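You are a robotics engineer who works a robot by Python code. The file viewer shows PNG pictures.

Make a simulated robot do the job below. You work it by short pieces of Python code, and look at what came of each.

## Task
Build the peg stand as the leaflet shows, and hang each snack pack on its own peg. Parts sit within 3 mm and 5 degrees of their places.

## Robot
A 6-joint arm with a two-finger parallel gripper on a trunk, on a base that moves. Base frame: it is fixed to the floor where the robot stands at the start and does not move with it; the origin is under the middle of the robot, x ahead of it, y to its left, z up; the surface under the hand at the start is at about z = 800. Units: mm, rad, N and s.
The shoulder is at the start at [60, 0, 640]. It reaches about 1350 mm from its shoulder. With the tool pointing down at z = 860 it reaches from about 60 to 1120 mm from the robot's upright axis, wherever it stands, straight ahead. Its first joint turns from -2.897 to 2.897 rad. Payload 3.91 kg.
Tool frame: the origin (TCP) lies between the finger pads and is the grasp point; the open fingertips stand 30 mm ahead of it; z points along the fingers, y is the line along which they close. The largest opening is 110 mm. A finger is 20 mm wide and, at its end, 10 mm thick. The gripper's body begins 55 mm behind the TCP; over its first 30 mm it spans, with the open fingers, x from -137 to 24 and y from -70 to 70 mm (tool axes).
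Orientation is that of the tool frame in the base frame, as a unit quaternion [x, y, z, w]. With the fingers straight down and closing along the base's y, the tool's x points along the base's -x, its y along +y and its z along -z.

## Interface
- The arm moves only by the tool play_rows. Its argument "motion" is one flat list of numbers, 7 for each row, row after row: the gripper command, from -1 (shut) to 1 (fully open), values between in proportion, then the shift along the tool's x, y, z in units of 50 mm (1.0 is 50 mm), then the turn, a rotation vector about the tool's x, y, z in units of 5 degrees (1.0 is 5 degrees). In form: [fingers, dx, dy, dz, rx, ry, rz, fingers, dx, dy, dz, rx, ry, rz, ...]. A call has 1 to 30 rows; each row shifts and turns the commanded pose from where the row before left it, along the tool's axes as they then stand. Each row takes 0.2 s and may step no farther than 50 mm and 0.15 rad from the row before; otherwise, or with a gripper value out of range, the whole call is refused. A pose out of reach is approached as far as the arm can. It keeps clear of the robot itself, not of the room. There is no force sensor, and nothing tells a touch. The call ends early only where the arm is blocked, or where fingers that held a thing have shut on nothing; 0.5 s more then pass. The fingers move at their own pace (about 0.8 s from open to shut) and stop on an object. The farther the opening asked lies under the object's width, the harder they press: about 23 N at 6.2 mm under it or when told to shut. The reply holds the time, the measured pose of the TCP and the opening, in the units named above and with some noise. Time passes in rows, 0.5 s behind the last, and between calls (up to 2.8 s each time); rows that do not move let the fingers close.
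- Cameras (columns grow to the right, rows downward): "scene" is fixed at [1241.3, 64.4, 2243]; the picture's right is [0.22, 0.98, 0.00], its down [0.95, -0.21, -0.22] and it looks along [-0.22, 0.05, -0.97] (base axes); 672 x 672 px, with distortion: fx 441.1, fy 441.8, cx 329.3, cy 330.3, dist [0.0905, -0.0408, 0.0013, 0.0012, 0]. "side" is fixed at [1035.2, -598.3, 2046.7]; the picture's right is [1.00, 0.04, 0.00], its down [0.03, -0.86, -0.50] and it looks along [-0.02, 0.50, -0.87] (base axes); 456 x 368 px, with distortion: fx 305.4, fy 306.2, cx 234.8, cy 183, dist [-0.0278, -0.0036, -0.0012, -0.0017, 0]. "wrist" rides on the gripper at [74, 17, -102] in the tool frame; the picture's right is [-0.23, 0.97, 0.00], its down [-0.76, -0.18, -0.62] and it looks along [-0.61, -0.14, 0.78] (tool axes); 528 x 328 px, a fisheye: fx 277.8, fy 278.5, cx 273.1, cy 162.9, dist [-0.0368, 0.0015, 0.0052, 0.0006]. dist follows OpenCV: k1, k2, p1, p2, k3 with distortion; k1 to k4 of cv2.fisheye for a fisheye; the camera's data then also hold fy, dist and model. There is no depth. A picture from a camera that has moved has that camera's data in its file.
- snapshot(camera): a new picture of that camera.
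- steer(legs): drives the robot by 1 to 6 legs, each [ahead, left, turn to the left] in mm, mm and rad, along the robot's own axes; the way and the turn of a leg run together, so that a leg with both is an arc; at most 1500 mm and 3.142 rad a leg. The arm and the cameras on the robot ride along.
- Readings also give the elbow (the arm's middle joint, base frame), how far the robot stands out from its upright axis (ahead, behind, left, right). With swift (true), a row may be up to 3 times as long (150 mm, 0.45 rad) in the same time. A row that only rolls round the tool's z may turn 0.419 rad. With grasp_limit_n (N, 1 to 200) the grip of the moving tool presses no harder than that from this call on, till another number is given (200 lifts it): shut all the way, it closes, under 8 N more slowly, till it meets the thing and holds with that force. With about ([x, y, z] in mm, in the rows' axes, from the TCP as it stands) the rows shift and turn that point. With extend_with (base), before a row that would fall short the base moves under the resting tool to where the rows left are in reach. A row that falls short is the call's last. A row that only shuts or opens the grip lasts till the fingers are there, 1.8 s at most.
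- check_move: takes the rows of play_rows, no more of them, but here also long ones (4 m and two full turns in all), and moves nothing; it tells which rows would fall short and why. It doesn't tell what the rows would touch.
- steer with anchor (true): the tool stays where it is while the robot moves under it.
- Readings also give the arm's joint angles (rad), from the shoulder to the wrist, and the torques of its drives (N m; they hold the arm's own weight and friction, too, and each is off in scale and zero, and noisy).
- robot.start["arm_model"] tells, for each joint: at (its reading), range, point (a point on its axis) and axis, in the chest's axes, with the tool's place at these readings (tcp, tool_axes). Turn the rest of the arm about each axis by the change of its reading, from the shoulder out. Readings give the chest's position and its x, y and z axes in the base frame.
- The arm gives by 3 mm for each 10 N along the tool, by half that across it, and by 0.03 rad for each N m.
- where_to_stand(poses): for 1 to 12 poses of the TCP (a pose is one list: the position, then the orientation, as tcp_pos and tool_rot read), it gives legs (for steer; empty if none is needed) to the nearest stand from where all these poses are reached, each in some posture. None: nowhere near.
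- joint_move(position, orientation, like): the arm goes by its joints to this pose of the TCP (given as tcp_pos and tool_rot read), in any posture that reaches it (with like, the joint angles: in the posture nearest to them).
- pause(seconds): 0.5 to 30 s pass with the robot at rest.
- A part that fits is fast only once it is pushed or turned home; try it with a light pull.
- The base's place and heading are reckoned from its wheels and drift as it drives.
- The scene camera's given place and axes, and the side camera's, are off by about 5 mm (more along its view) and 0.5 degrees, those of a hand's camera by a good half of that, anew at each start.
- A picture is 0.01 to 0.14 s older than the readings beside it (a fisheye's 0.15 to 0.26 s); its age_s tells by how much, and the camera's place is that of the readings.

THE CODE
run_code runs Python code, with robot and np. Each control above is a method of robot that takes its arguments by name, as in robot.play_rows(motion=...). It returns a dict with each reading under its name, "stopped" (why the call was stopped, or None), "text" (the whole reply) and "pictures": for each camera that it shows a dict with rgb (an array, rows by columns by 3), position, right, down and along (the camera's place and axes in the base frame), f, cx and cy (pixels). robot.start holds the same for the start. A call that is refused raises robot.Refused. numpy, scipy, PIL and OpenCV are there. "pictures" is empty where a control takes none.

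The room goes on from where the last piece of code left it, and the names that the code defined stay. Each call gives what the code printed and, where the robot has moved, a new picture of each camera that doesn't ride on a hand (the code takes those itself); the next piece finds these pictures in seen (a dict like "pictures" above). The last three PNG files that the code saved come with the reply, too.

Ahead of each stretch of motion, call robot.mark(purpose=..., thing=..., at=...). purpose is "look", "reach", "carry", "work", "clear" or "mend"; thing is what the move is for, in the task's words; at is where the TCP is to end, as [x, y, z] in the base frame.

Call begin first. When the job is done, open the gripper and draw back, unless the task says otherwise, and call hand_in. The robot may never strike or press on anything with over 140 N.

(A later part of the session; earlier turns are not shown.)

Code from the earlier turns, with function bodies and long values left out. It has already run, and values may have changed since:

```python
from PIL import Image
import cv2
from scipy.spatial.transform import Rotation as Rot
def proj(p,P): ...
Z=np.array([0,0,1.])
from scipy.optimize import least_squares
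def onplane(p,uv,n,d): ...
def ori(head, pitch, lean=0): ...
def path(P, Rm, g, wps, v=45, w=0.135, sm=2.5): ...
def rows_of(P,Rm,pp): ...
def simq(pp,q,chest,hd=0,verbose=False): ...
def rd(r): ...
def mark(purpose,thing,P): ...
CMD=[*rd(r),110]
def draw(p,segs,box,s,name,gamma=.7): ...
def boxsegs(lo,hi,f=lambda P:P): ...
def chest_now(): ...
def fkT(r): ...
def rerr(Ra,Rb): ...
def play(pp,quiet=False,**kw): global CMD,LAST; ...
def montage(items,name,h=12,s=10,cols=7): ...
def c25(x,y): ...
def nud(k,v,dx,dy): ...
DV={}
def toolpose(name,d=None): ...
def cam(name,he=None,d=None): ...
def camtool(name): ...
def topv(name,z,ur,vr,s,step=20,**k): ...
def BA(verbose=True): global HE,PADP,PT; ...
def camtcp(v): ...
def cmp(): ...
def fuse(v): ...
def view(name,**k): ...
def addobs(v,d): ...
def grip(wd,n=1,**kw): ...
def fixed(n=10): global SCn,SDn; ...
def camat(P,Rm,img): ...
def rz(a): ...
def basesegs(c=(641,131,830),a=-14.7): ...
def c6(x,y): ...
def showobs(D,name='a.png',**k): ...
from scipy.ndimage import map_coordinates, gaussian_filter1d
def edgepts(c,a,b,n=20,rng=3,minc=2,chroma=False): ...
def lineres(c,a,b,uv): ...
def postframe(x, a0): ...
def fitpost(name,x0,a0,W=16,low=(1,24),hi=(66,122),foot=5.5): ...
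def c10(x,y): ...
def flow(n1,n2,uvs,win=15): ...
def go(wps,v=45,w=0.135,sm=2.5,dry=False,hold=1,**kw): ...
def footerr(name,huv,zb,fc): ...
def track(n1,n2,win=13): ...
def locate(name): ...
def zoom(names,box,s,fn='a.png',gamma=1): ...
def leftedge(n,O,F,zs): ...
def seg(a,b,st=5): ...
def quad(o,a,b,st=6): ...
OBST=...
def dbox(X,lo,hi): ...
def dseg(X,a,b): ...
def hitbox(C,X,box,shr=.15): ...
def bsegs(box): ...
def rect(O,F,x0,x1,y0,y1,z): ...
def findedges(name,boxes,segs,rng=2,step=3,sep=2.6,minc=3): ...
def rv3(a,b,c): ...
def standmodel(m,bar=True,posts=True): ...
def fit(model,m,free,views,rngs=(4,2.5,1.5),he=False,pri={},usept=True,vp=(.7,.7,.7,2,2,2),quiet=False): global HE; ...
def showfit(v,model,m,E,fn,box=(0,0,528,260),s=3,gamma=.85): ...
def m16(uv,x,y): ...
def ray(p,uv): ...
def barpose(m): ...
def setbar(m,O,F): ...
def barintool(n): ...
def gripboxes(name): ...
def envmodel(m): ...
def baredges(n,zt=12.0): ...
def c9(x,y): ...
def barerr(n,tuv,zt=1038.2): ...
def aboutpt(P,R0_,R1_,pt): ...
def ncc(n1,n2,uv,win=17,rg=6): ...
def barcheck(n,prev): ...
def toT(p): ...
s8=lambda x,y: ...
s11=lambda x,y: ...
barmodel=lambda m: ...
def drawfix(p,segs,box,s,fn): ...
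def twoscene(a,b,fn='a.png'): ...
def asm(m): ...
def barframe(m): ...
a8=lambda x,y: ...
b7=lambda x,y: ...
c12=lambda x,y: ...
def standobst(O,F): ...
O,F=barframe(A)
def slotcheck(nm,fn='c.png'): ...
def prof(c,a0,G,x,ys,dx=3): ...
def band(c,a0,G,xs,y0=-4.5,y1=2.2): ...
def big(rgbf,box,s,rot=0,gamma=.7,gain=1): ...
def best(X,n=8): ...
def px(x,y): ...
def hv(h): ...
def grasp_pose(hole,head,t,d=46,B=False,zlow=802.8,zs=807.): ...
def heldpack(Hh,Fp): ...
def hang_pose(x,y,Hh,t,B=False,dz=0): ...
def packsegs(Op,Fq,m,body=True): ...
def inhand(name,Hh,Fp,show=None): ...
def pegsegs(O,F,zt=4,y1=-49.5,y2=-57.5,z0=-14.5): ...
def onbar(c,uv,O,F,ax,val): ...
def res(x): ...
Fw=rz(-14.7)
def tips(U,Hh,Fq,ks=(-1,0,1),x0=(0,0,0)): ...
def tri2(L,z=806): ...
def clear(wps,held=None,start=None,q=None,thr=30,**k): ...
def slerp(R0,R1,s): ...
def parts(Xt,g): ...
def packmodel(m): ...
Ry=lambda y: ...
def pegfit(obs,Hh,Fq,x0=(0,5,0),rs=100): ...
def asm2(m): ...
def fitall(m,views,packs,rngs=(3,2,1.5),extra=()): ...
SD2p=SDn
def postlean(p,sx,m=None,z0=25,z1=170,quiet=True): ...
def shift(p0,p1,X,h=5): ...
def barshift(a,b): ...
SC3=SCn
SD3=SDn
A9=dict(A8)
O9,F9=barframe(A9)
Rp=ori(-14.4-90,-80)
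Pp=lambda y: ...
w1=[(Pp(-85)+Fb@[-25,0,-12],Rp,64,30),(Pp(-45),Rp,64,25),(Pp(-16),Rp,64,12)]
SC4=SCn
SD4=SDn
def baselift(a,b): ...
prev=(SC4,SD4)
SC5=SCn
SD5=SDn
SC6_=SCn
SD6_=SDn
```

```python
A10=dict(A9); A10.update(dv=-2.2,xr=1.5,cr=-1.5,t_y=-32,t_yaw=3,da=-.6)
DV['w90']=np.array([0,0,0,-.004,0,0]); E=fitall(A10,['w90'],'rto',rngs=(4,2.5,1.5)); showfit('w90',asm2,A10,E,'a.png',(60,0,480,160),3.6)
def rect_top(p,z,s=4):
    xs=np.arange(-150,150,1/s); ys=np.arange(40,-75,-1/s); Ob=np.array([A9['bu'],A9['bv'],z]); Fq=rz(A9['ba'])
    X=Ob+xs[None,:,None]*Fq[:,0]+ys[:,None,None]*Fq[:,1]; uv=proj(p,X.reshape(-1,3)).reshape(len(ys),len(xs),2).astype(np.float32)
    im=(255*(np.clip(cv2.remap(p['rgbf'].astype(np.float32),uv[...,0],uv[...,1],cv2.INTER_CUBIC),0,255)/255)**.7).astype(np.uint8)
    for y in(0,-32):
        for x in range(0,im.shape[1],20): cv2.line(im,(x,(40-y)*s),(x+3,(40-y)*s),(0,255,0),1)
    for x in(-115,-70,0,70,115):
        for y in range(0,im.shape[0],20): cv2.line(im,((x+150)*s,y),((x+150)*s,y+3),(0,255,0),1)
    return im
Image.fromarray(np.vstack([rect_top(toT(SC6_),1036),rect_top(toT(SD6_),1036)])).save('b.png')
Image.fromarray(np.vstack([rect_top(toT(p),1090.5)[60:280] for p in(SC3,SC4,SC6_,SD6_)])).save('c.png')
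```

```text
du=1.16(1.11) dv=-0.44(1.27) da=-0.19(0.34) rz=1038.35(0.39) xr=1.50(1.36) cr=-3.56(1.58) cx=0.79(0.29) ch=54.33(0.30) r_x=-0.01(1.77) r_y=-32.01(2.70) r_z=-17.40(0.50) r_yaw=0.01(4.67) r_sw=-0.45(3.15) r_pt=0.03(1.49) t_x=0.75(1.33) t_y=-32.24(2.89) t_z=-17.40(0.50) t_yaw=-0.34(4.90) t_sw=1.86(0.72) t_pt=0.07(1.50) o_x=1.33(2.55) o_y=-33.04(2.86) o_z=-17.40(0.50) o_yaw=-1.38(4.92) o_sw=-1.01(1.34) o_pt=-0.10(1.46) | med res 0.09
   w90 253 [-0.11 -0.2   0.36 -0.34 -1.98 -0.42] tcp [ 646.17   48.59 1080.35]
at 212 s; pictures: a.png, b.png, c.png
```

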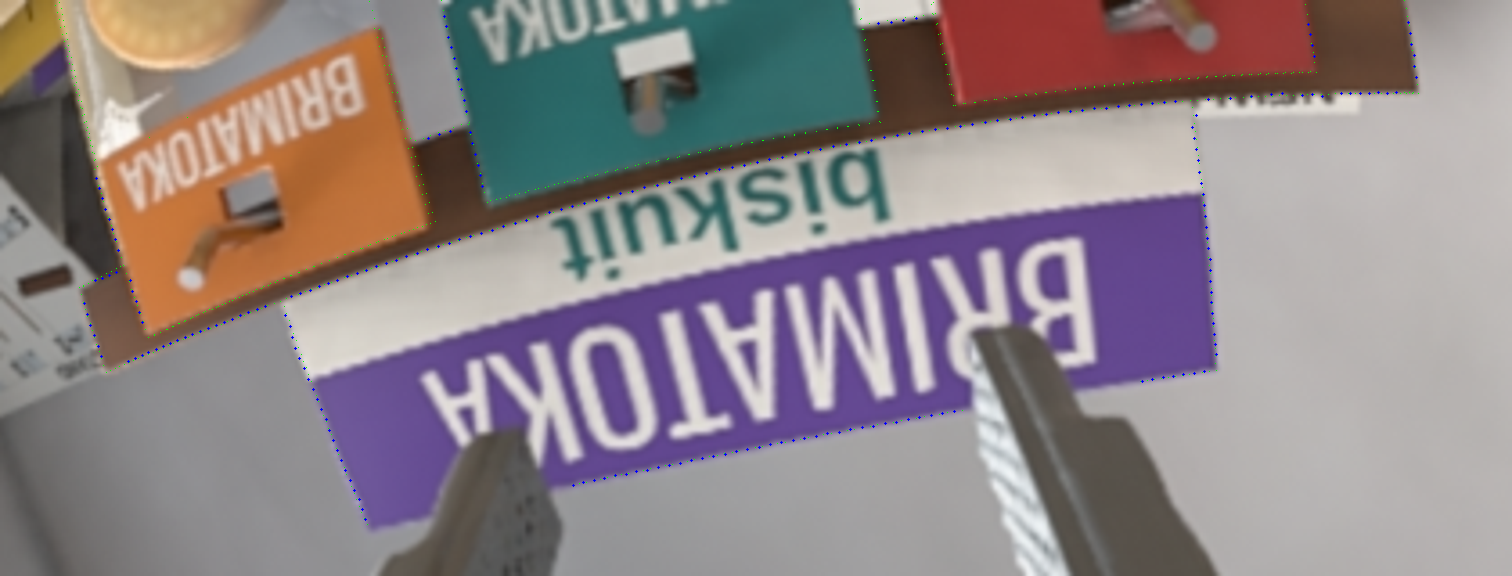

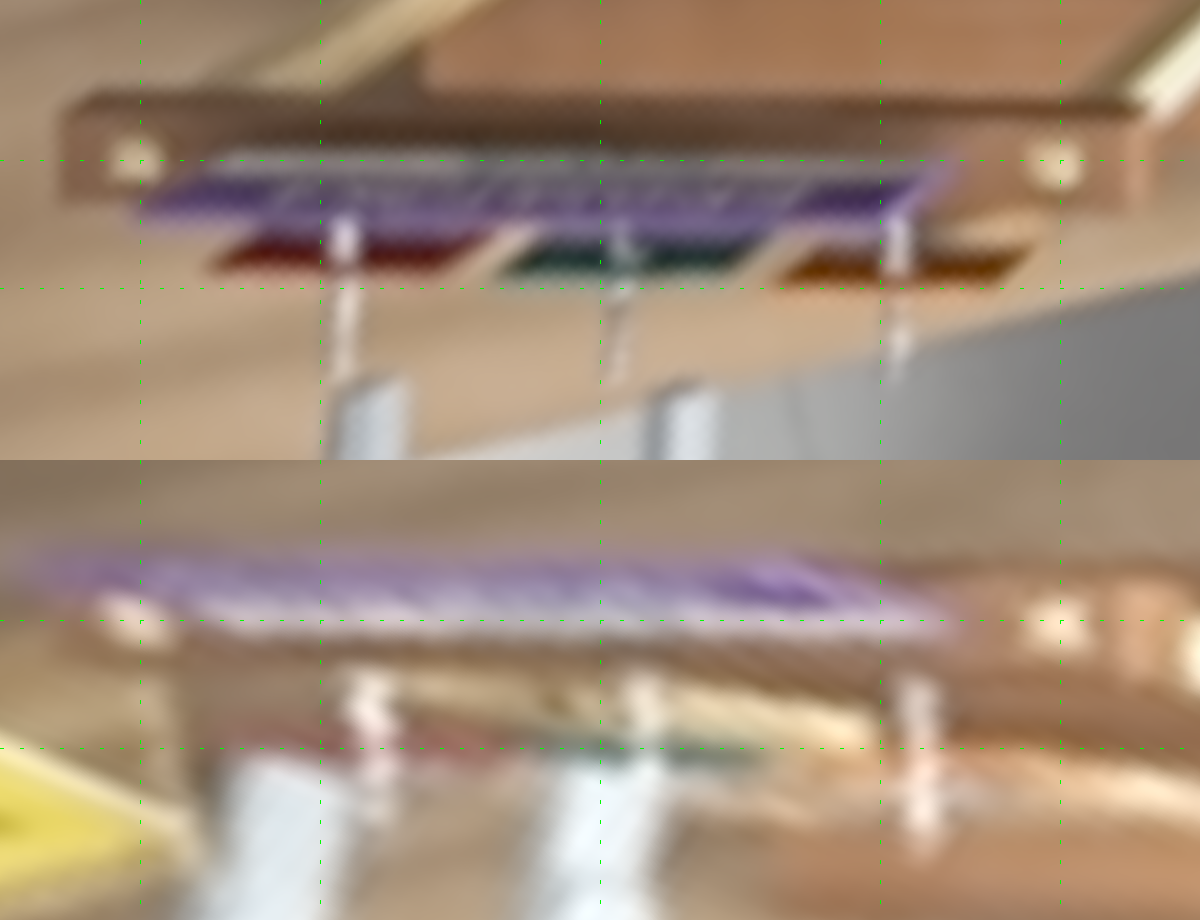

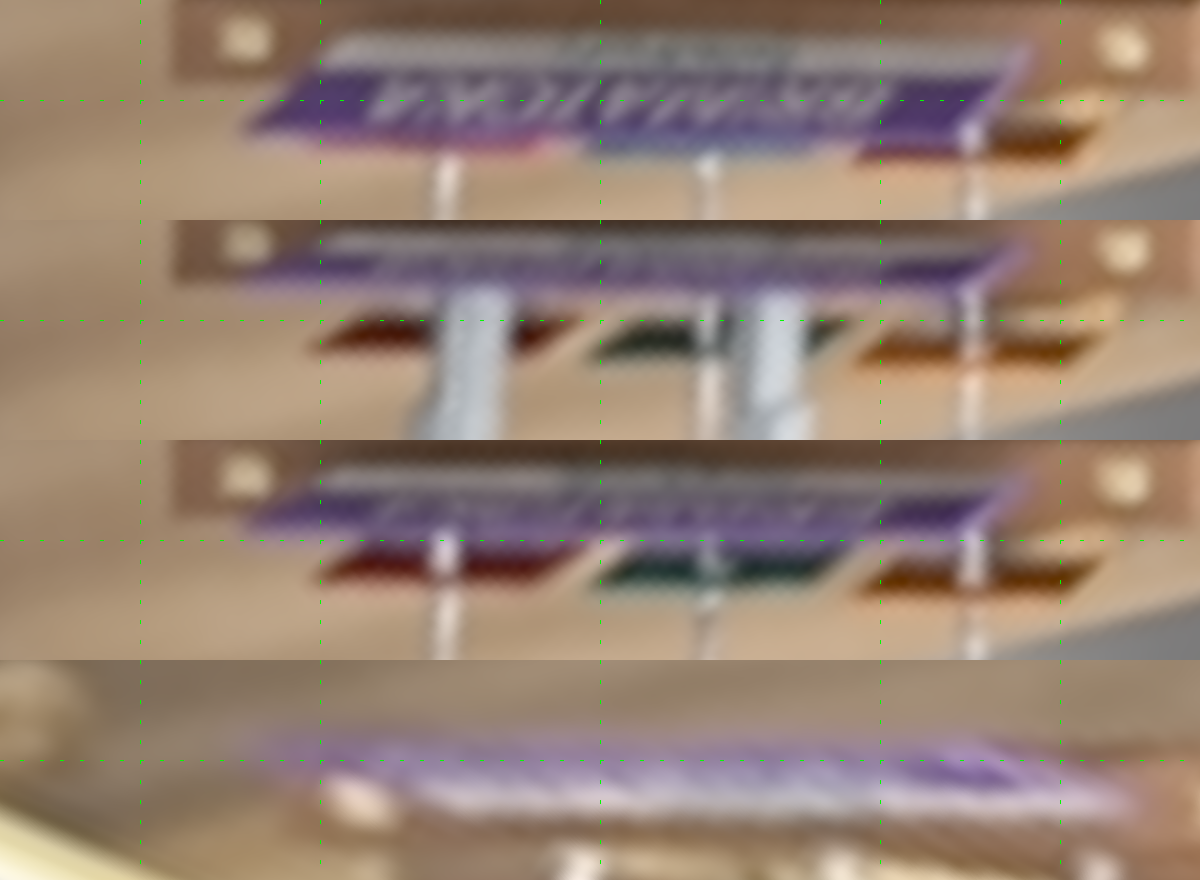

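```python
def basefit(p,show=None):
    Fq=rz(A9['ba']); x=np.array([0,0,0,0.]); Ob=np.array([A9['bu'],A9['bv'],831.])
    cp=(p['position']-Ob)@Fq
    def S(x):
        o=Ob+Fq@[x[0],x[1],0]; G=rz(A9['ba']+x[2]); L,W=135+x[3],55+x[3]; q=lambda a,b,c:o+G@[a,b,c]; sy=np.sign(cp[1])
        return [(q(20,-sy*W,0),q(125,-sy*W,0)),(q(-120,sy*W,0),q(120,sy*W,0)),(q(-120,sy*W,-30),q(120,sy*W,-30)),(q(L,-45,0),q(L,45,0)),(q(L,-45,-30),q(L,45,-30)),(q(-L,sy*8,0),q(-L,sy*48,0))]
    for rg in(1.6,1.0):
        U=[edgepts(p,a,b,24,rg,1.5) for a,b in S(x)]
        o=least_squares(lambda x:np.concatenate([lineres(p,a,b,u) for (a,b),u in zip(S(x),U)]+[[x[3]*.5]]),x,loss='soft_l1',f_scale=.15); x=o.x
    print('base',x,[round(float(np.median(lineres(p,a,b,u))),2) if len(u) else None for (a,b),u in zip(S(x),U)])
    return Ob+Fq@[x[0],x[1],0],rz(A9['ba']+x[2]),S(x)
def tenon(p,sx):
    X=np.array([A9['bu'],A9['bv'],1038.3])+rz(A9['ba'])@[sx*115,0,0]; g=np.arange(-8.5,8.6,.5)
    for it in range(6):
        G=X+g[None,:,None]*Fw[:,0]+g[:,None,None]*Fw[:,1]; uv=proj(p,G.reshape(-1,3)).reshape(len(g),len(g),2).astype(np.float32)
        im=cv2.remap(p['rgbf'][...,1].astype(np.float32),uv[...,0],uv[...,1],cv2.INTER_CUBIC); w=np.clip(im-(im.max()+im.min())/2,0,None); X=(G*w[...,None]).sum((0,1))/w.sum()
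    return X
for nm,p,box,fn in[('scene',toT(SC6_),(305,180,400,295),'a.png'),('side',toT(SD6_),(130,95,200,185),'b.png')]:
    o,G,S=basefit(p); print(nm,[np.round((tenon(p,sx)-o)@G-[sx*115,0,0],2) for sx in(-1,1)]); draw(p,S,box,8,fn,.9)
for p in(SD2p,SD3,SD4,SD5,SD6_): postlean(toT(p),1,z1=150)
```

```text
base [-0.45  1.16 -0.23 -0.81] [-0.1, 0.13, -0.14, -0.04, 0.16, -0.05]
scene [array([  0.64,  -1.17, 207.3 ]), array([  0.95,  -1.23, 207.3 ])]
base [-1.84 -0.65  0.16  0.28] [-0.01, 0.33, -0.11, -0.18, 0.16, -0.07]
side [array([  3.28,   0.45, 207.3 ]), array([  3.53,  -1.19, 207.3 ])]
post 1 dir [0.23 0.97] edges at foot [-8.37 10.54] lean over 207 [-1.97 -3.56]
post 1 dir [0.23 0.97] edges at foot [-8.53 10.56] lean over 207 [-2.3  -4.25]
post 1 dir [0.23 0.97] edges at foot [-8.13 10.8 ] lean over 207 [1.24 0.28]
post 1 dir [0.23 0.97] edges at foot [-7.44 10.74] lean over 207 [5.89 6.64]
post 1 dir [0.23 0.97] edges at foot [-8.5  10.57] lean over 207 [-0.88 -2.49]
at 212 s; pictures: a.png, b.png
```

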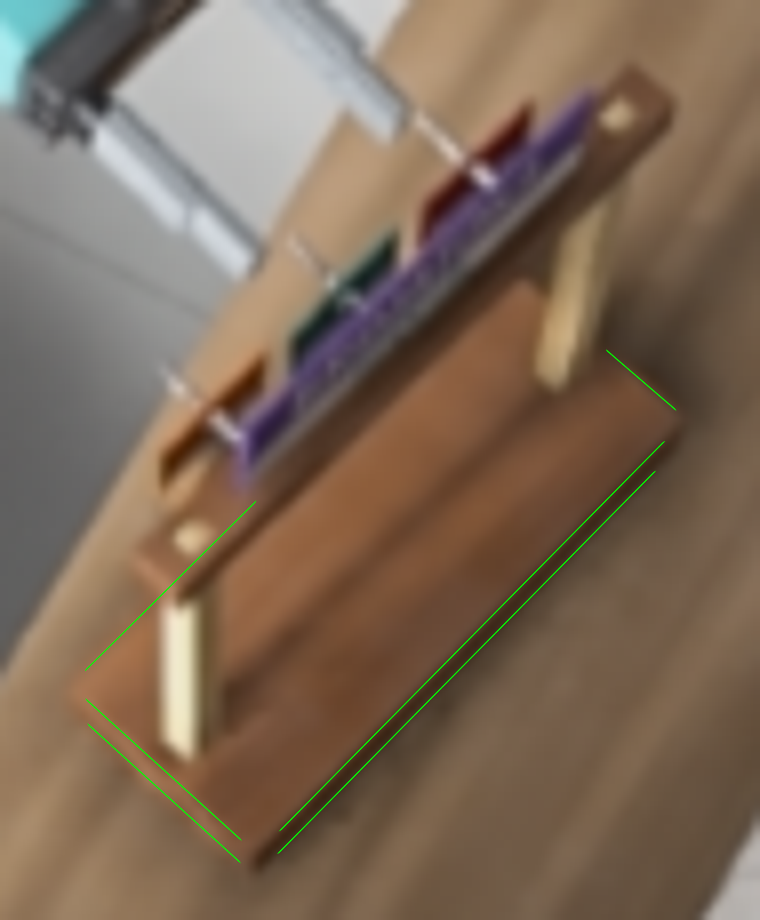

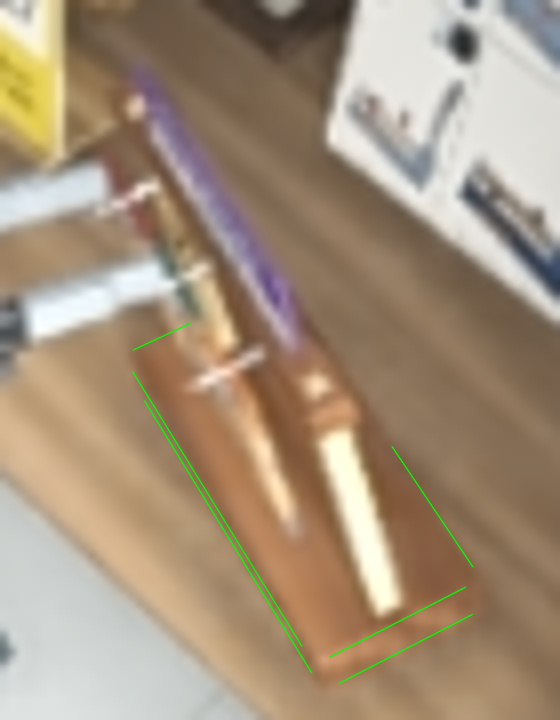

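```python
def barpose(name,tipsuv,m,Ytip=-57.0,Ztip=-9.4,free_tip=False):
    c=cam(name); Ob,Fb=asm2(m)[0][3][:2]; Fb=rz(m['ba']+m['da']); pose=lambda x:(Ob+Fb@x[:3],Fb@Rot.from_rotvec(np.radians(x[3:6])).as_matrix())
    x=np.zeros(6); X=np.array([k for k,_ in tipsuv],float); U=np.array([c25(*u) for _,u in tipsuv])
    o=least_squares(lambda x:(proj(c,pose(x)[0]+X@pose(x)[1].T)-U).ravel()/.5,x); print(name,np.round(o.x,2),'sd',np.sqrt(np.diag(np.linalg.inv(o.jac.T@o.jac))),'res',np.round(o.fun*.5,1)); return pose(o.x)
Tp=lambda k:(70*k,-57,-9.4)
for n_ in('w89','w90'): DV[n_]=np.zeros(6)
barpose('w68',[(Tp(-1),(208,304)),(Tp(0),(598,177)),(Tp(1),(1099,106)),((-135,-12,0),(104,216)),((-135,-12,-20),(144,263)),((135,-12,-20),(1215,31))],A10)
barpose('w89',[(Tp(1),(150,272)),(Tp(0),(554,115)),(Tp(-1),(1117,41)),((-135,-12,0),(1238,78)),((135,-12,0),(135,314))],A10)
Ob,Fb=barpose('w90',[(Tp(1),(283,192)),(Tp(0),(601,83)),(Tp(-1),(984,25)),((-135,-12,0),(1135,63)),((135,-12,0),(223,258)),((135,-12,-20),(207,202))],A10)
for nm,pts in[('w90',[(408,367),(995,256)]),('w89',[(355,433),(1060,303)])]:
    c=cam(nm); d=[ray(c,c25(*p))[0] for p in pts]; Fq=rz(A9['ba']); f=lambda y:[onplane(c,c25(*p),Fq[:,1],Fq[:,1]@[A9['bu'],A9['bv'],0]+y) for p in pts]
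    y=least_squares(lambda y:np.linalg.norm(np.subtract(*f(y[0])))-180,[0]).x[0]; print(nm,'card top front y',y,f(y))
print((Ob-[A9['bu'],A9['bv'],0])@Fq)
for p in(SC3,SC4,SC5,SC6_):
    p=toT(p); ys=np.arange(-20,36,.1); X=np.array([A9['bu'],A9['bv'],1092.3])+np.arange(-60,60,1.)[None,:,None]*Fq[:,0]+ys[:,None,None]*Fq[:,1]; uv=proj(p,X.reshape(-1,3)).reshape(len(ys),-1,2).astype(np.float32)
    im=cv2.remap(p['rgbf'].astype(np.float32),uv[...,0],uv[...,1],cv2.INTER_CUBIC).mean(1); g=gaussian_filter1d(im@[.3,.59,.11],4,order=1)*10
    from scipy.signal import find_peaks
    print([(round(ys[i],1),round(float(g[i]),1)) for i in find_peaks(abs(g),height=2.5)[0]])
```

```text
w68 [ 1.52  0.32 -0.14  0.4   0.3  -0.13] sd [0.12 0.16 0.26 0.3  0.09 0.09] res [ 1.4 -0.6 -0.2 -0.  -0.7 -0.2 -1.4 -0.2 -0.2  1.   1.2  0.4]
w89 [ 0.85  3.58 -1.59 -1.39 -0.01 -0.14] sd [0.11 0.17 0.27 0.29 0.07 0.11] res [ 0.9  0.1  0.   0.1 -0.5 -0.2  0.8  0.1 -1.3 -0. ]
w90 [-0.2  -0.11 -0.33  1.95 -0.02  0.18] sd [0.14 0.27 0.28 0.33 0.08 0.14] res [ 1.  -0.1 -0.   0.  -0.7 -0.1  0.9  0.1 -0.   0.7 -1.1 -0.6]
w90 card top front y 0.9910782092928088 [array([ 753.86,   98.2 , 1092.11]), array([ 579.32,  142.2 , 1092.39])]
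w89 card top front y 7.803190745335483 [array([ 756.13,  104.65, 1091.52]), array([ 581.59,  148.65, 1090.91])]
[   0.96   -0.55 1038.02]
[(np.float64(-12.8), -11.5), (np.float64(-3.9), 4.7), (np.float64(3.9), -4.9), (np.float64(8.2), 9.6), (np.float64(17.0), -8.9), (np.float64(31.9), 8.2)]
[(np.float64(-8.4), -10.2), (np.float64(1.1), 8.1), (np.float64(8.3), -11.6), (np.float64(17.1), 5.1), (np.float64(22.1), -12.0), (np.float64(34.9), 9.0)]
[(np.float64(-4.1), -9.7), (np.float64(5.9), 7.9), (np.float64(14.3), -9.9), (np.float64(22.6), 4.2), (np.float64(27.5), -12.1), (np.float64(35.0), 4.7)]
[(np.float64(-10.7), -16.9), (np.float64(-1.9), 6.6), (np.float64(3.3), -5.9), (np.float64(13.1), 6.5), (np.float64(18.4), -11.1), (np.float64(26.2), 3.4), (np.float64(32.9), 9.0)]
at 212 s; pictures: none, as the robot has not moved
```

```python
Fq=rz(-14.3); B0=np.array([A9['bu'],A9['bv'],0.]); Rd=ori(165.7,0); R0=CMD[1].copy()
OBST['red']=(quad(O+F@[-100,-33,-4],F@[60,0,0],np.array([0,0,-142.])),1)
Pd=lambda y,z=1108:B0+Fq@[1,y,z]+[1.2,.8,0]
w1=[(CMD[0]+[3,12,50],slerp(R0,Rd,.4),50),(Pd(2,1150),Rd,30),(Pd(2,1108),Rd,30,14)]
q,s=clear(w1,thr=45)
```

```text
rows 21 err 0.0000 end [-1.24 -0.05  1.56  0.    1.63  2.22] maxstep [0.05 0.02 0.06 0.1  0.06 0.05] margin [1.16 1.11 0.38 1.36 0.31 0.79]
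   clear: {'fing/bar': (39.4, 20), 'fing/card': (11.0, 18), 'fing/teal': (31.0, 0), 'fing/orange': (30.5, 0), 'fing/red': (32.0, 0)}
at 212 s; pictures: none, as the robot has not moved
```

```python
mark('mend','header card',Pd(2))
r=go(w1,hold=3); view('w91'); fixed(16); barshift((SC6_,SD6_),(SCn,SDn))
```

```text
t 216.4 cmd [ 667.42  122.13 1108.  ] dP [-2.01 -1.08  0.1 ] dR [1.94 0.47 0.86] | fk [-3.29 -3.21  1.21] [ 3.84 -1.91  1.1 ] w 30.1 stop None
   q [-1.248, -0.054, 0.0, 1.562, -0.002, 1.63, 2.225] tau [-0.55, -24.15, -1.77, -21.58, -0.06, 0.43, 0.29] chest [496.5, -259.4, 639.1]
w91 cam-cmd [-1.81  0.68  0.57] [ 1.1   1.43 -0.4 ]
scene A [-1.7   0.73] B [0.05 0.01] side B [0.06 0.03] base [ 0.04 -0.  ] [ 0.11 -0.02]
at 216 s; pictures: scene, side, w91.png
```

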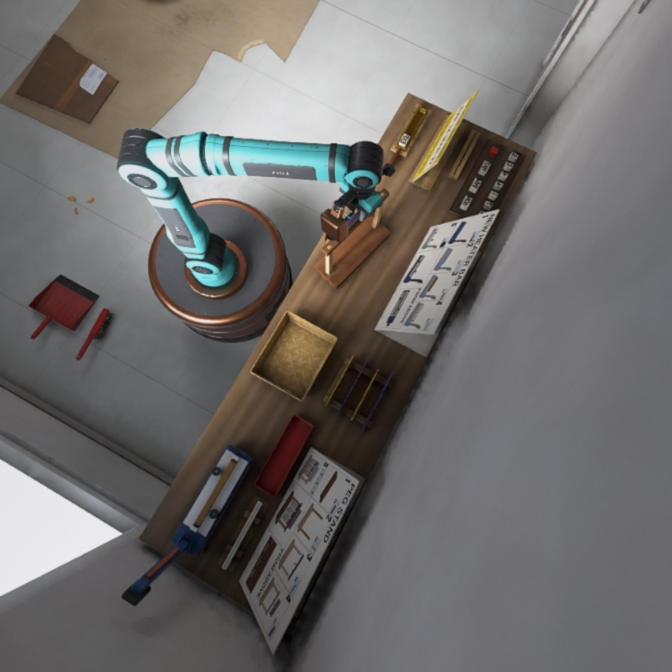

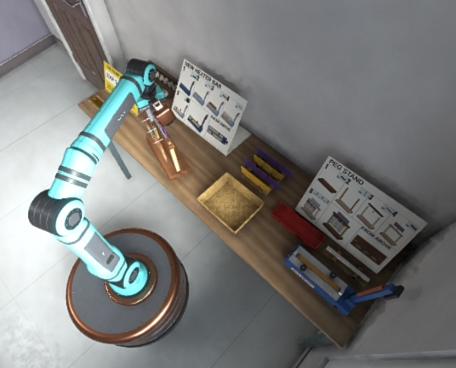

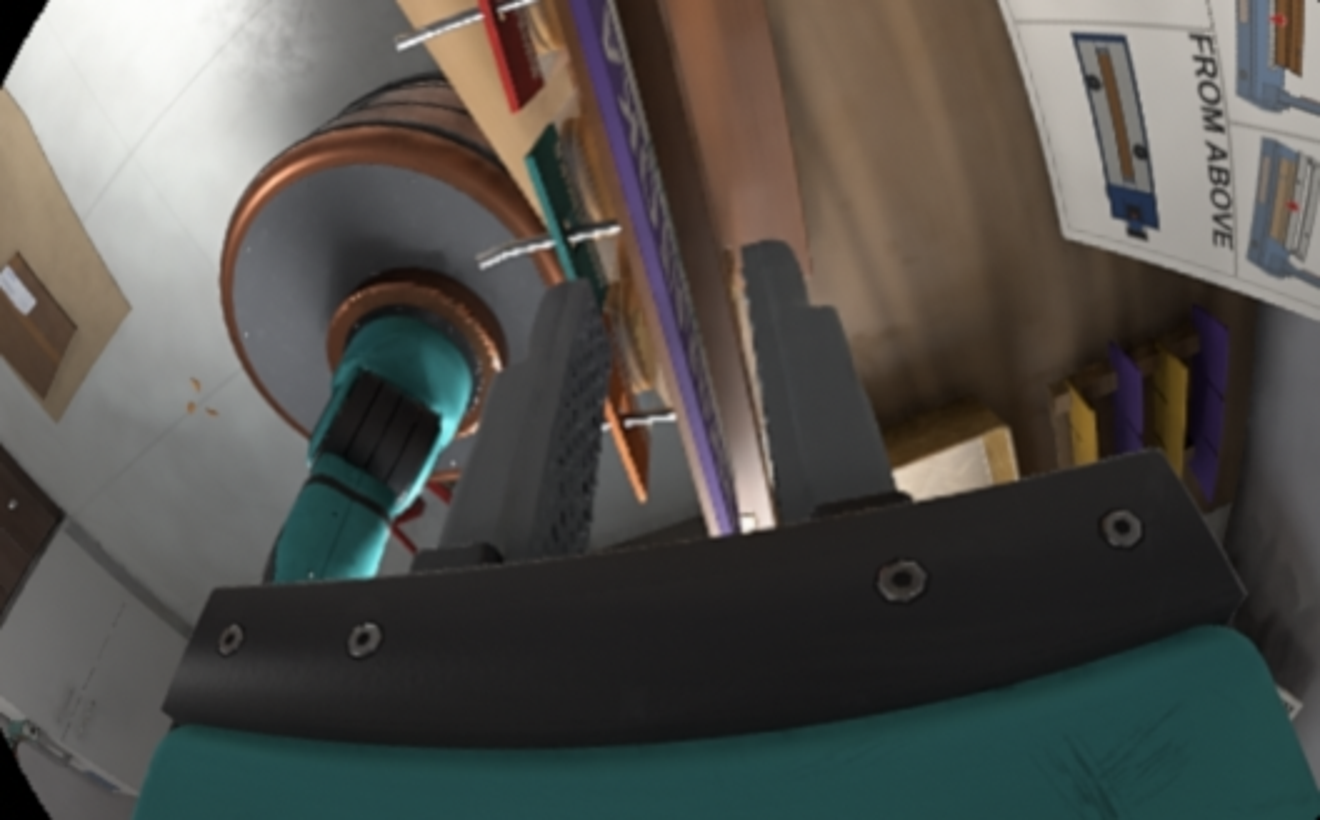

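```python
def section(name,xr=(-55,-15),fn=None):
    c=cam(name); cp=(c['position']-B0)@Fq; ys=np.arange(-45,50,.05); xs=np.arange(*xr,.5)
    X=B0+1038.3*Z+xs[None,:,None]*Fq[:,0]+ys[:,None,None]*Fq[:,1]; uv=proj(c,X.reshape(-1,3)).reshape(len(ys),-1,2).astype(np.float32)
    im=cv2.remap(c['rgbf'].astype(np.float32),uv[...,0],uv[...,1],cv2.INTER_CUBIC); pr=im.mean(1); g=np.linalg.norm(gaussian_filter1d(pr,4,axis=0,order=1),axis=1)*20
    at=lambda y,z:cp[1]+(y-cp[1])*(cp[2]-z)/(cp[2]-1038.3)
    print(name,'cam',cp,'tcp',(toolpose(name)[0]-B0)@Fq)
    for i in find_peaks(g,height=6,prominence=3)[0]:
        if 16<i<len(ys)-17: print('  y@bar %.2f @cardtop %.2f @barbot %.2f @base %.2f'%(ys[i],at(ys[i],1092.2),at(ys[i],1018.3),at(ys[i],831)),pr[i-16].astype(int),'->',pr[i+16].astype(int))
    if fn:
        xs=np.arange(-75,130,.2); ys=np.arange(45,-65,-.2); X=B0+1038.3*Z+xs[None,:,None]*Fq[:,0]+ys[:,None,None]*Fq[:,1]; uv=proj(c,X.reshape(-1,3)).reshape(len(ys),-1,2).astype(np.float32)
        im=(255*(np.clip(cv2.remap(c['rgbf'].astype(np.float32),uv[...,0],uv[...,1],cv2.INTER_CUBIC),0,255)/255)**.7).astype(np.uint8)
        for y in range(-60,41,10): cv2.line(im,(0,(45-y)*5),(20,(45-y)*5),(0,255,0),1); cv2.putText(im,str(y),(22,(45-y)*5+4),0,.4,(0,255,0))
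        Image.fromarray(im).save(fn)
section('w91',fn='a.png')
```

```text
w91 cam [ -70.63   20.07 1205.47] tcp [   0.16    2.4  1108.33]
  y@bar -44.10 @cardtop -23.41 @barbot -51.78 @base -123.67 [81 58 47] -> [77 53 42]
  y@bar -40.15 @cardtop -20.73 @barbot -47.35 @base -114.83 [93 67 51] -> [113  84  63]
  y@bar -35.55 @cardtop -17.62 @barbot -42.20 @base -104.52 [142 111  82] -> [162 129  95]
  y@bar -29.70 @cardtop -13.65 @barbot -35.65 @base -91.42 [172 145 113] -> [132 102  86]
  y@bar -27.40 @cardtop -12.09 @barbot -33.08 @base -86.26 [125  92  79] -> [79 55 44]
  y@bar -21.75 @cardtop -8.27 @barbot -26.75 @base -73.61 [67 52 42] -> [84 68 56]
  y@bar -19.40 @cardtop -6.67 @barbot -24.12 @base -68.34 [88 72 59] -> [115  96  81]
  y@bar -11.85 @cardtop -1.56 @barbot -15.67 @base -51.43 [119  84  57] -> [97 64 44]
  y@bar -8.15 @cardtop 0.95 @barbot -11.53 @base -43.14 [93 63 57] -> [79 59 98]
  y@bar -4.10 @cardtop 3.69 @barbot -6.99 @base -34.07 [ 79  62 108] -> [60 47 74]
  y@bar -2.75 @cardtop 4.61 @barbot -5.48 @base -31.05 [59 46 77] -> [85 76 86]
  y@bar -0.65 @cardtop 6.03 @barbot -3.13 @base -26.34 [86 77 85] -> [74 67 72]
  y@bar 0.60 @cardtop 6.88 @barbot -1.73 @base -23.54 [73 65 72] -> [96 90 86]
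  y@bar 2.05 @cardtop 7.86 @barbot -0.11 @base -20.29 [98 92 88] -> [40 28 21]
  y@bar 3.65 @cardtop 8.94 @barbot 1.69 @base -16.71 [40 28 21] -> [43 29 20]
  y@bar 11.80 @cardtop 14.47 @barbot 10.81 @base 1.55 [54 37 27] -> [82 60 46]
  y@bar 13.55 @cardtop 15.65 @barbot 12.77 @base 5.47 [84 61 47] -> [116  83  65]
  y@bar 35.65 @cardtop 30.63 @barbot 37.51 @base 54.97 [112  83  67] -> [85 66 52]
  y@bar 40.00 @cardtop 33.57 @barbot 42.38 @base 64.72 [90 74 59] -> [100  83  66]
at 216 s; pictures: a.png
```

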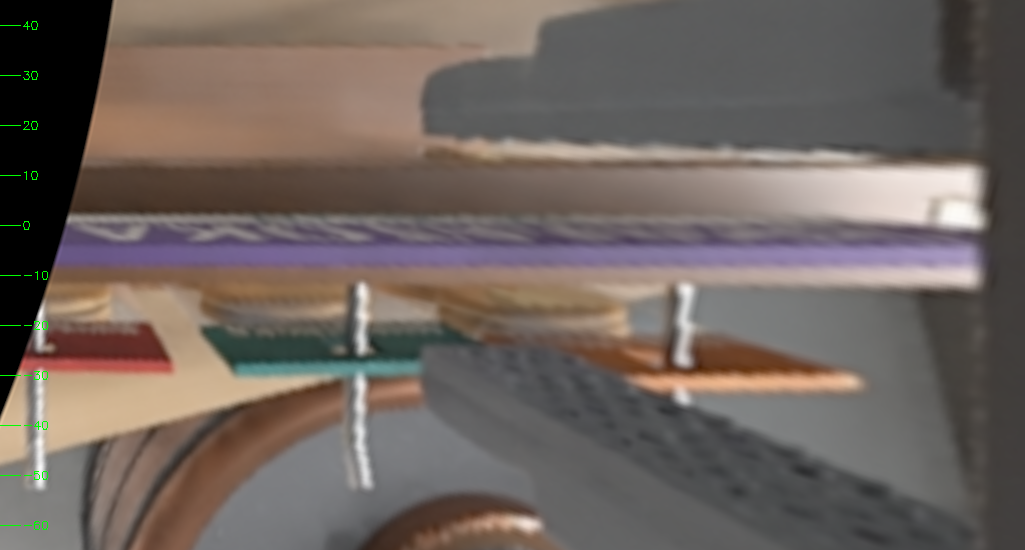

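```python
REF=(SCn,SDn)
r=go([(Pd(15),Rd,None,6),(Pd(31.5),Rd,None,2.5)],sm=1.5,hold=3); view('w92',show=False); fixed(16); baselift(REF,(SCn,SDn)); section('w92',fn='a.png')
print('tenon B',(tenon(toT(SCn),1)-tenon(toT(REF[0]),1))@Fq, 'prev push',(tenon(toT(SC5),1)-tenon(toT(REF[0]),1))@Fq)
```

```text
t 219.3 cmd [ 674.71  150.71 1108.  ] dP [-2.09 -0.71  1.4 ] dR [0.   0.   0.86] | fk [-2.52 -2.99  2.27] [ 2.96 -0.18 -0.73] w 30.6 stop None
   q [-1.215, -0.014, 0.0, 1.518, 0.0, 1.634, 2.194] tau [0.22, -26.23, -1.69, -21.71, -0.12, 0.21, 0.36] chest [496.5, -259.3, 639.1]
w92 cam-cmd [-1.9   0.06  1.41] [0.06 1.37 0.99]
base front corner: scene [0.08 0.04] side [-0.06 -0.03]
w92 cam [ -70.75   49.51 1206.47] tcp [   0.11   31.76 1109.4 ]
  y@bar -21.30 @cardtop 1.40 @barbot -29.72 @base -108.59 [125  96  73] -> [143 121  99]
  y@bar -17.70 @cardtop 3.84 @barbot -25.69 @base -100.55 [133  97  83] -> [87 61 48]
  y@bar -10.50 @cardtop 8.73 @barbot -17.64 @base -84.48 [70 55 43] -> [83 67 54]
  y@bar -7.45 @cardtop 10.81 @barbot -14.22 @base -77.67 [86 69 55] -> [121 103  87]
  y@bar -3.80 @cardtop 13.29 @barbot -10.14 @base -69.52 [122 101  82] -> [118  95  74]
  y@bar -0.70 @cardtop 15.39 @barbot -6.67 @base -62.60 [121  93  70] -> [108  78  60]
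  y@bar 4.10 @cardtop 18.66 @barbot -1.30 @base -51.88 [108  80  74] -> [61 45 74]
  y@bar 9.20 @cardtop 22.12 @barbot 4.41 @base -40.49 [58 45 74] -> [92 82 93]
  y@bar 10.95 @cardtop 23.31 @barbot 6.36 @base -36.59 [93 83 94] -> [88 80 84]
  y@bar 12.05 @cardtop 24.06 @barbot 7.59 @base -34.13 [86 77 84] -> [101  95  92]
  y@bar 13.50 @cardtop 25.04 @barbot 9.22 @base -30.89 [105  98  96] -> [31 21 15]
  y@bar 15.15 @cardtop 26.16 @barbot 11.06 @base -27.21 [30 20 14] -> [34 22 15]
  y@bar 23.20 @cardtop 31.63 @barbot 20.07 @base -9.24 [47 31 23] -> [88 64 50]
  y@bar 25.00 @cardtop 32.86 @barbot 22.08 @base -5.22 [91 66 51] -> [117  83  63]
  y@bar 26.55 @cardtop 33.91 @barbot 23.82 @base -1.76 [117  82  63] -> [109  76  58]
  y@bar 29.90 @cardtop 36.19 @barbot 27.57 @base 5.72 [112  79  59] -> [123  85  63]
  y@bar 40.10 @cardtop 43.12 @barbot 38.98 @base 28.50 [123  87  67] -> [116  83  66]
tenon B [ 0.75 10.81 -0.  ] prev push [ 0.36  8.16 -0.  ]
at 219 s; pictures: scene, side, a.png
```

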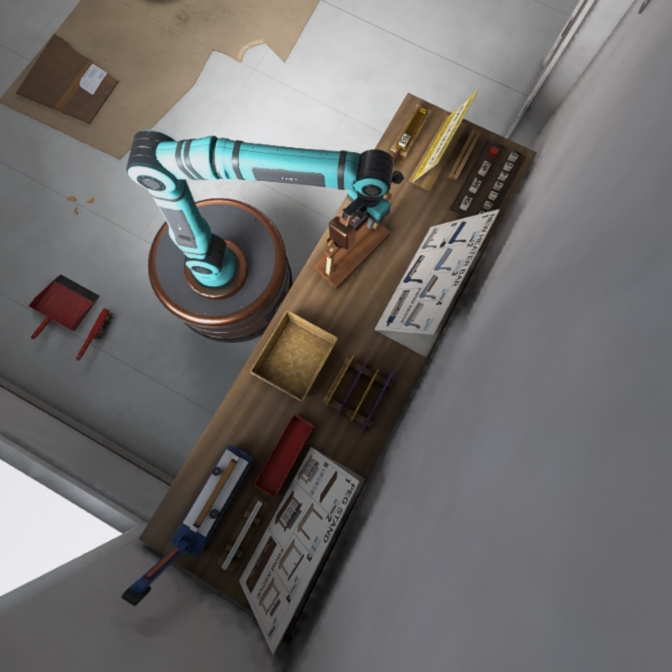

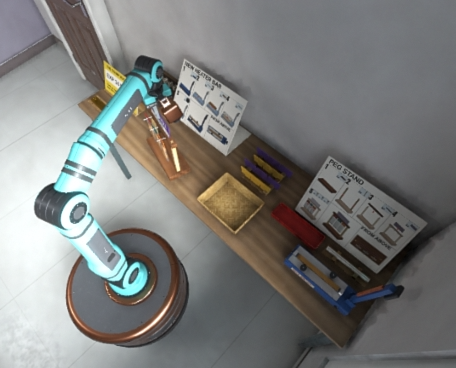

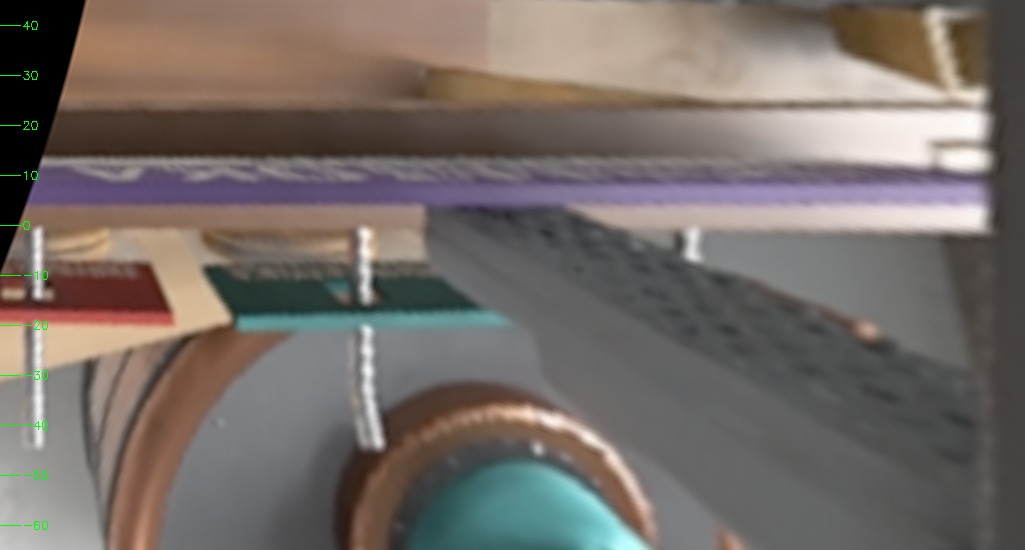

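```python
r=go([(Pd(35),Rd,None,1.5)],sm=1,hold=3); view('w93',show=False); fixed(16); baselift(REF,(SCn,SDn)); section('w93')
print('tenon B',(tenon(toT(SCn),1)-tenon(toT(REF[0]),1))@Fq)
```

```text
t 220.8 cmd [ 675.57  154.1  1108.  ] dP [-1.44 -1.28  0.8 ] dR [0.   0.   0.86] | fk [-2.06 -3.47  1.59] [ 2.1  -0.63  0.27] w 30.8 stop None
   q [-1.211, -0.01, 0.0, 1.515, 0.0, 1.634, 2.189] tau [1.04, -26.41, -1.29, -20.67, -0.01, -0.03, 0.35] chest [496.5, -259.3, 639.1]
w93 cam-cmd [-2.06 -0.3   0.69] [ 0.49  2.89 -0.05]
base front corner: scene [0.74 0.18] side [-0.07 -0.19]
w93 cam [ -70.32   52.66 1205.86] tcp [   0.46   34.87 1108.74]
  y@bar -19.60 @cardtop 3.64 @barbot -28.22 @base -108.99 [122  95  73] -> [138 116  94]
  y@bar -18.05 @cardtop 4.69 @barbot -26.49 @base -105.52 [137 116  94] -> [138 103  88]
  y@bar -16.00 @cardtop 6.08 @barbot -24.19 @base -100.94 [137  99  85] -> [90 63 50]
  y@bar -8.55 @cardtop 11.14 @barbot -15.86 @base -84.27 [72 57 45] -> [85 69 56]
  y@bar -5.45 @cardtop 13.24 @barbot -12.39 @base -77.33 [89 72 58] -> [124 104  88]
  y@bar -1.55 @cardtop 15.89 @barbot -8.02 @base -68.61 [127 104  83] -> [122  97  75]
  y@bar 1.25 @cardtop 17.79 @barbot -4.89 @base -62.35 [123  94  72] -> [113  83  65]
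  y@bar 7.65 @cardtop 22.13 @barbot 2.28 @base -48.03 [112  85  80] -> [62 46 76]
  y@bar 11.15 @cardtop 24.50 @barbot 6.20 @base -40.20 [60 47 84] -> [59 47 74]
  y@bar 12.50 @cardtop 25.42 @barbot 7.71 @base -37.18 [56 44 74] -> [92 82 93]
  y@bar 14.25 @cardtop 26.60 @barbot 9.67 @base -33.26 [94 84 93] -> [96 89 87]
  y@bar 15.55 @cardtop 27.49 @barbot 11.12 @base -30.35 [102  95  94] -> [29 20 15]
  y@bar 17.10 @cardtop 28.54 @barbot 12.86 @base -26.89 [30 21 16] -> [32 21 15]
  y@bar 25.15 @cardtop 34.00 @barbot 21.87 @base -8.88 [45 30 21] -> [91 66 51]
  y@bar 26.75 @cardtop 35.08 @barbot 23.66 @base -5.30 [91 66 51] -> [118  83  63]
  y@bar 28.45 @cardtop 36.24 @barbot 25.56 @base -1.50 [119  83  63] -> [110  77  57]
  y@bar 31.85 @cardtop 38.54 @barbot 29.37 @base 6.11 [114  79  59] -> [126  87  64]
  y@bar 41.95 @cardtop 45.39 @barbot 40.67 @base 28.71 [125  89  68] -> [117  84  67]
tenon B [ 1.05 12.3   0.  ]
at 221 s; pictures: scene, side
```

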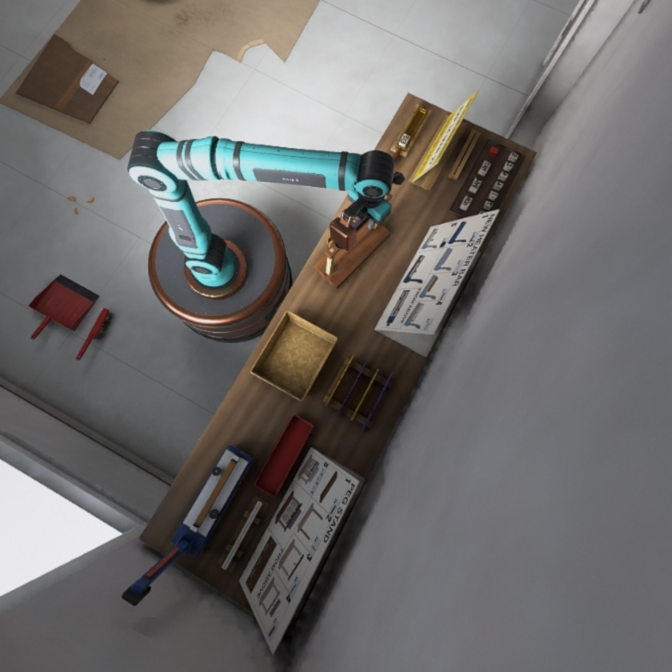

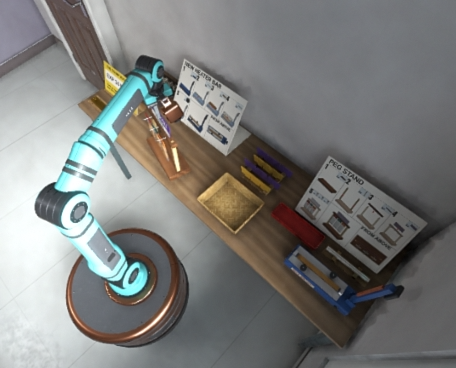

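```python
r=go([(Pd(13),Rd,None,2),(Pd(0),Rd,None,5)],sm=1.5,hold=3); view('w94',show=False); fixed(16); baselift(REF,(SCn,SDn)); section('w94',fn='a.png')
print('tenon B',(tenon(toT(SCn),1)-tenon(toT(REF[0]),1))@Fq); barshift(REF,(SCn,SDn))
```

```text
t 224.7 cmd [ 666.93  120.19 1108.  ] dP [-1.59 -0.27  0.4 ] dR [1.94 0.47 0.86] | fk [-2.89 -3.88  1.26] [ 3.84 -1.9   1.15] w 30.2 stop None
   q [-1.25, -0.058, 0.0, 1.566, -0.002, 1.63, 2.227] tau [-0.51, -24.01, -1.14, -22.0, 0.06, 0.52, 0.22] chest [496.5, -259.4, 639.1]
w94 cam-cmd [-2.29 -0.95 -0.05] [1.59 2.89 0.9 ]
base front corner: scene [0.12 0.1 ] side [-0.02 -0.08]
w94 cam [ -70.49   17.61 1205.36] tcp [   0.24    0.   1108.18]
  y@bar -41.35 @cardtop -22.33 @barbot -48.41 @base -114.52 [104  76  57] -> [121  92  69]
  y@bar -37.20 @cardtop -19.52 @barbot -43.76 @base -105.22 [148 116  86] -> [170 136 101]
  y@bar -30.25 @cardtop -14.81 @barbot -35.98 @base -89.64 [181 151 118] -> [138 107  89]
  y@bar -27.80 @cardtop -13.15 @barbot -33.24 @base -84.15 [128  94  81] -> [80 57 46]
  y@bar -22.45 @cardtop -9.52 @barbot -27.25 @base -72.16 [69 55 45] -> [88 72 60]
  y@bar -20.20 @cardtop -8.00 @barbot -24.73 @base -67.12 [93 76 63] -> [123 103  86]
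  y@bar -14.70 @cardtop -4.27 @barbot -18.57 @base -54.80 [125  94  69] -> [127  87  58]
  y@bar -12.00 @cardtop -2.45 @barbot -15.55 @base -48.75 [125  86  58] -> [101  68  47]
  y@bar -6.90 @cardtop 1.01 @barbot -9.83 @base -37.32 [97 67 63] -> [ 86  65 108]
  y@bar -2.95 @cardtop 3.68 @barbot -5.41 @base -28.47 [ 86  69 118] -> [69 56 83]
  y@bar -1.70 @cardtop 4.53 @barbot -4.01 @base -25.67 [69 54 88] -> [92 82 92]
  y@bar -0.45 @cardtop 5.38 @barbot -2.61 @base -22.86 [89 79 92] -> [91 82 86]
  y@bar 0.55 @cardtop 6.06 @barbot -1.49 @base -20.62 [87 78 85] -> [99 91 87]
  y@bar 1.85 @cardtop 6.94 @barbot -0.04 @base -17.71 [104  96  94] -> [42 30 22]
  y@bar 3.35 @cardtop 7.95 @barbot 1.64 @base -14.35 [43 32 24] -> [46 32 24]
  y@bar 11.55 @cardtop 13.51 @barbot 10.82 @base 4.03 [58 40 30] -> [97 71 56]
  y@bar 34.10 @cardtop 28.78 @barbot 36.07 @base 54.56 [118  87  71] -> [90 70 55]
  y@bar 38.50 @cardtop 31.76 @barbot 41.00 @base 64.42 [96 79 63] -> [106  88  70]
tenon B [ 0.12  0.35 -0.  ]
scene A [ 0.34 -0.34] B [0.13 0.44] side B [-0.14  0.44] base [ 0.13 -0.09] [ 0.09 -0.1 ]
at 225 s; pictures: scene, side, a.png
```

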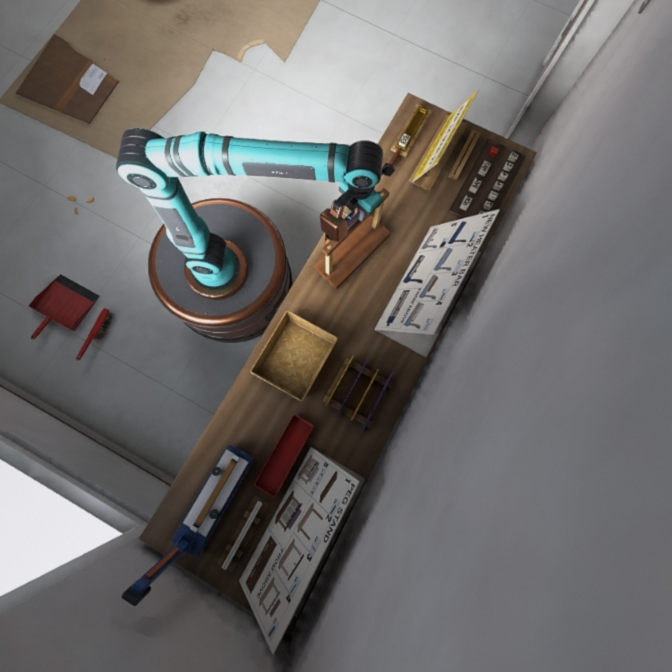

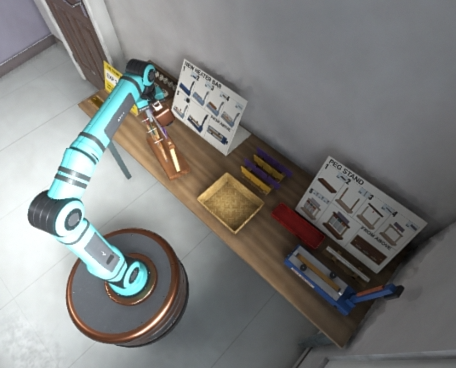

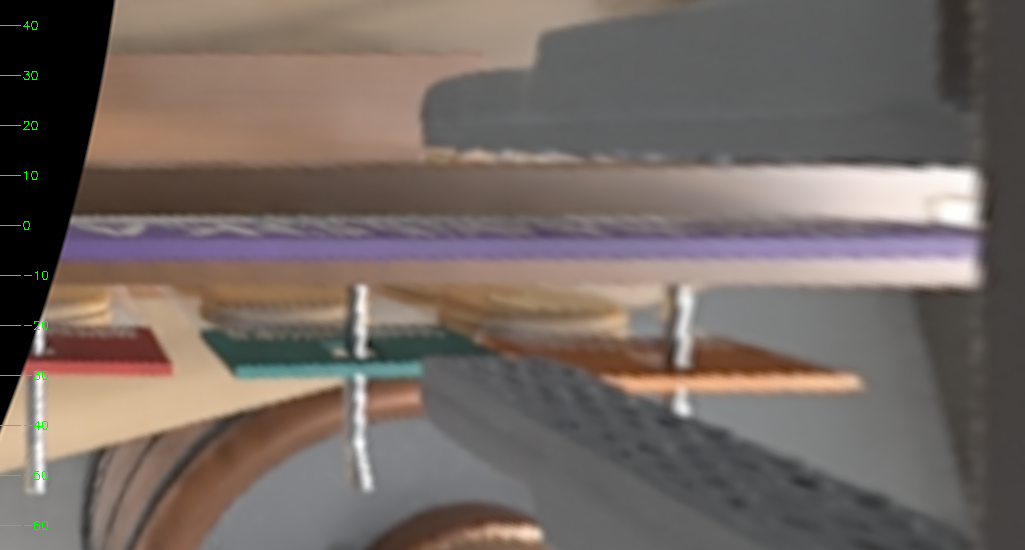

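```python
r=go([(Pd(-9),Rd,None,4),(Pd(-14.3),Rd,None,1)],sm=1.5,hold=3); view('w95',show=False); fixed(16); section('w95',fn='a.png'); barshift(REF,(SCn,SDn))
```

```text
t 227.4 cmd [ 663.39  106.33 1108.  ] dP [-1.8  -0.43 -0.3 ] dR [1.94 0.47 0.86] | fk [-2.88 -2.7   1.43] [ 3.92 -1.78  0.15] w 30.2 stop None
   q [-1.265, -0.075, 0.0, 1.583, -0.002, 1.63, 2.243] tau [-0.83, -22.35, -1.62, -20.88, 0.05, 0.3, 0.47] chest [496.4, -259.4, 639.1]
w95 cam-cmd [-1.62  0.66  0.2 ] [1.89 1.94 0.01]
w95 cam [ -70.48    4.08 1205.11] tcp [   0.28  -13.54 1107.95]
  y@bar -43.90 @cardtop -28.40 @barbot -49.65 @base -103.52 [161 130  98] -> [182 148 111]
  y@bar -38.15 @cardtop -24.51 @barbot -43.21 @base -90.63 [187 153 114] -> [181 147 110]
  y@bar -30.45 @cardtop -19.29 @barbot -34.59 @base -73.36 [153 128 103] -> [124  96  84]
  y@bar -28.30 @cardtop -17.84 @barbot -32.18 @base -68.54 [119  89  79] -> [75 55 45]
  y@bar -24.30 @cardtop -15.13 @barbot -27.70 @base -59.57 [69 55 45] -> [87 72 59]
  y@bar -22.70 @cardtop -14.05 @barbot -25.91 @base -55.98 [87 72 59] -> [115  92  77]
  y@bar -18.05 @cardtop -10.90 @barbot -20.70 @base -45.55 [121  85  61] -> [133  90  59]
  y@bar -12.10 @cardtop -6.87 @barbot -14.04 @base -32.21 [140  98  68] -> [102  72  54]
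  y@bar -8.80 @cardtop -4.64 @barbot -10.34 @base -24.80 [100  73  70] -> [ 82  61 105]
  y@bar -4.80 @cardtop -1.93 @barbot -5.86 @base -15.83 [ 82  64 114] -> [68 54 83]
  y@bar -3.50 @cardtop -1.05 @barbot -4.41 @base -12.92 [66 51 86] -> [96 85 97]
  y@bar -1.60 @cardtop 0.23 @barbot -2.28 @base -8.66 [97 86 97] -> [82 74 79]
  y@bar -0.35 @cardtop 1.08 @barbot -0.88 @base -5.85 [82 73 80] -> [109 102  98]
  y@bar 1.50 @cardtop 2.33 @barbot 1.19 @base -1.70 [108 101  95] -> [54 41 33]
  y@bar 3.00 @cardtop 3.35 @barbot 2.87 @base 1.66 [55 43 35] -> [59 43 34]
  y@bar 11.55 @cardtop 9.14 @barbot 12.45 @base 20.83 [72 50 38] -> [128  92  71]
  y@bar 15.10 @cardtop 11.54 @barbot 16.42 @base 28.80 [125  89  68] -> [117  84  66]
  y@bar 26.60 @cardtop 19.32 @barbot 29.30 @base 54.59 [114  84  68] -> [92 71 56]
  y@bar 31.25 @cardtop 22.47 @barbot 34.51 @base 65.02 [98 80 64] -> [106  88  70]
scene A [ 0.75 -0.39] B [0.18 0.28] side B [-0.05  0.66] base [ 0.11 -0.06] [ 0.07 -0.05]
at 227 s; pictures: scene, side, a.png
```

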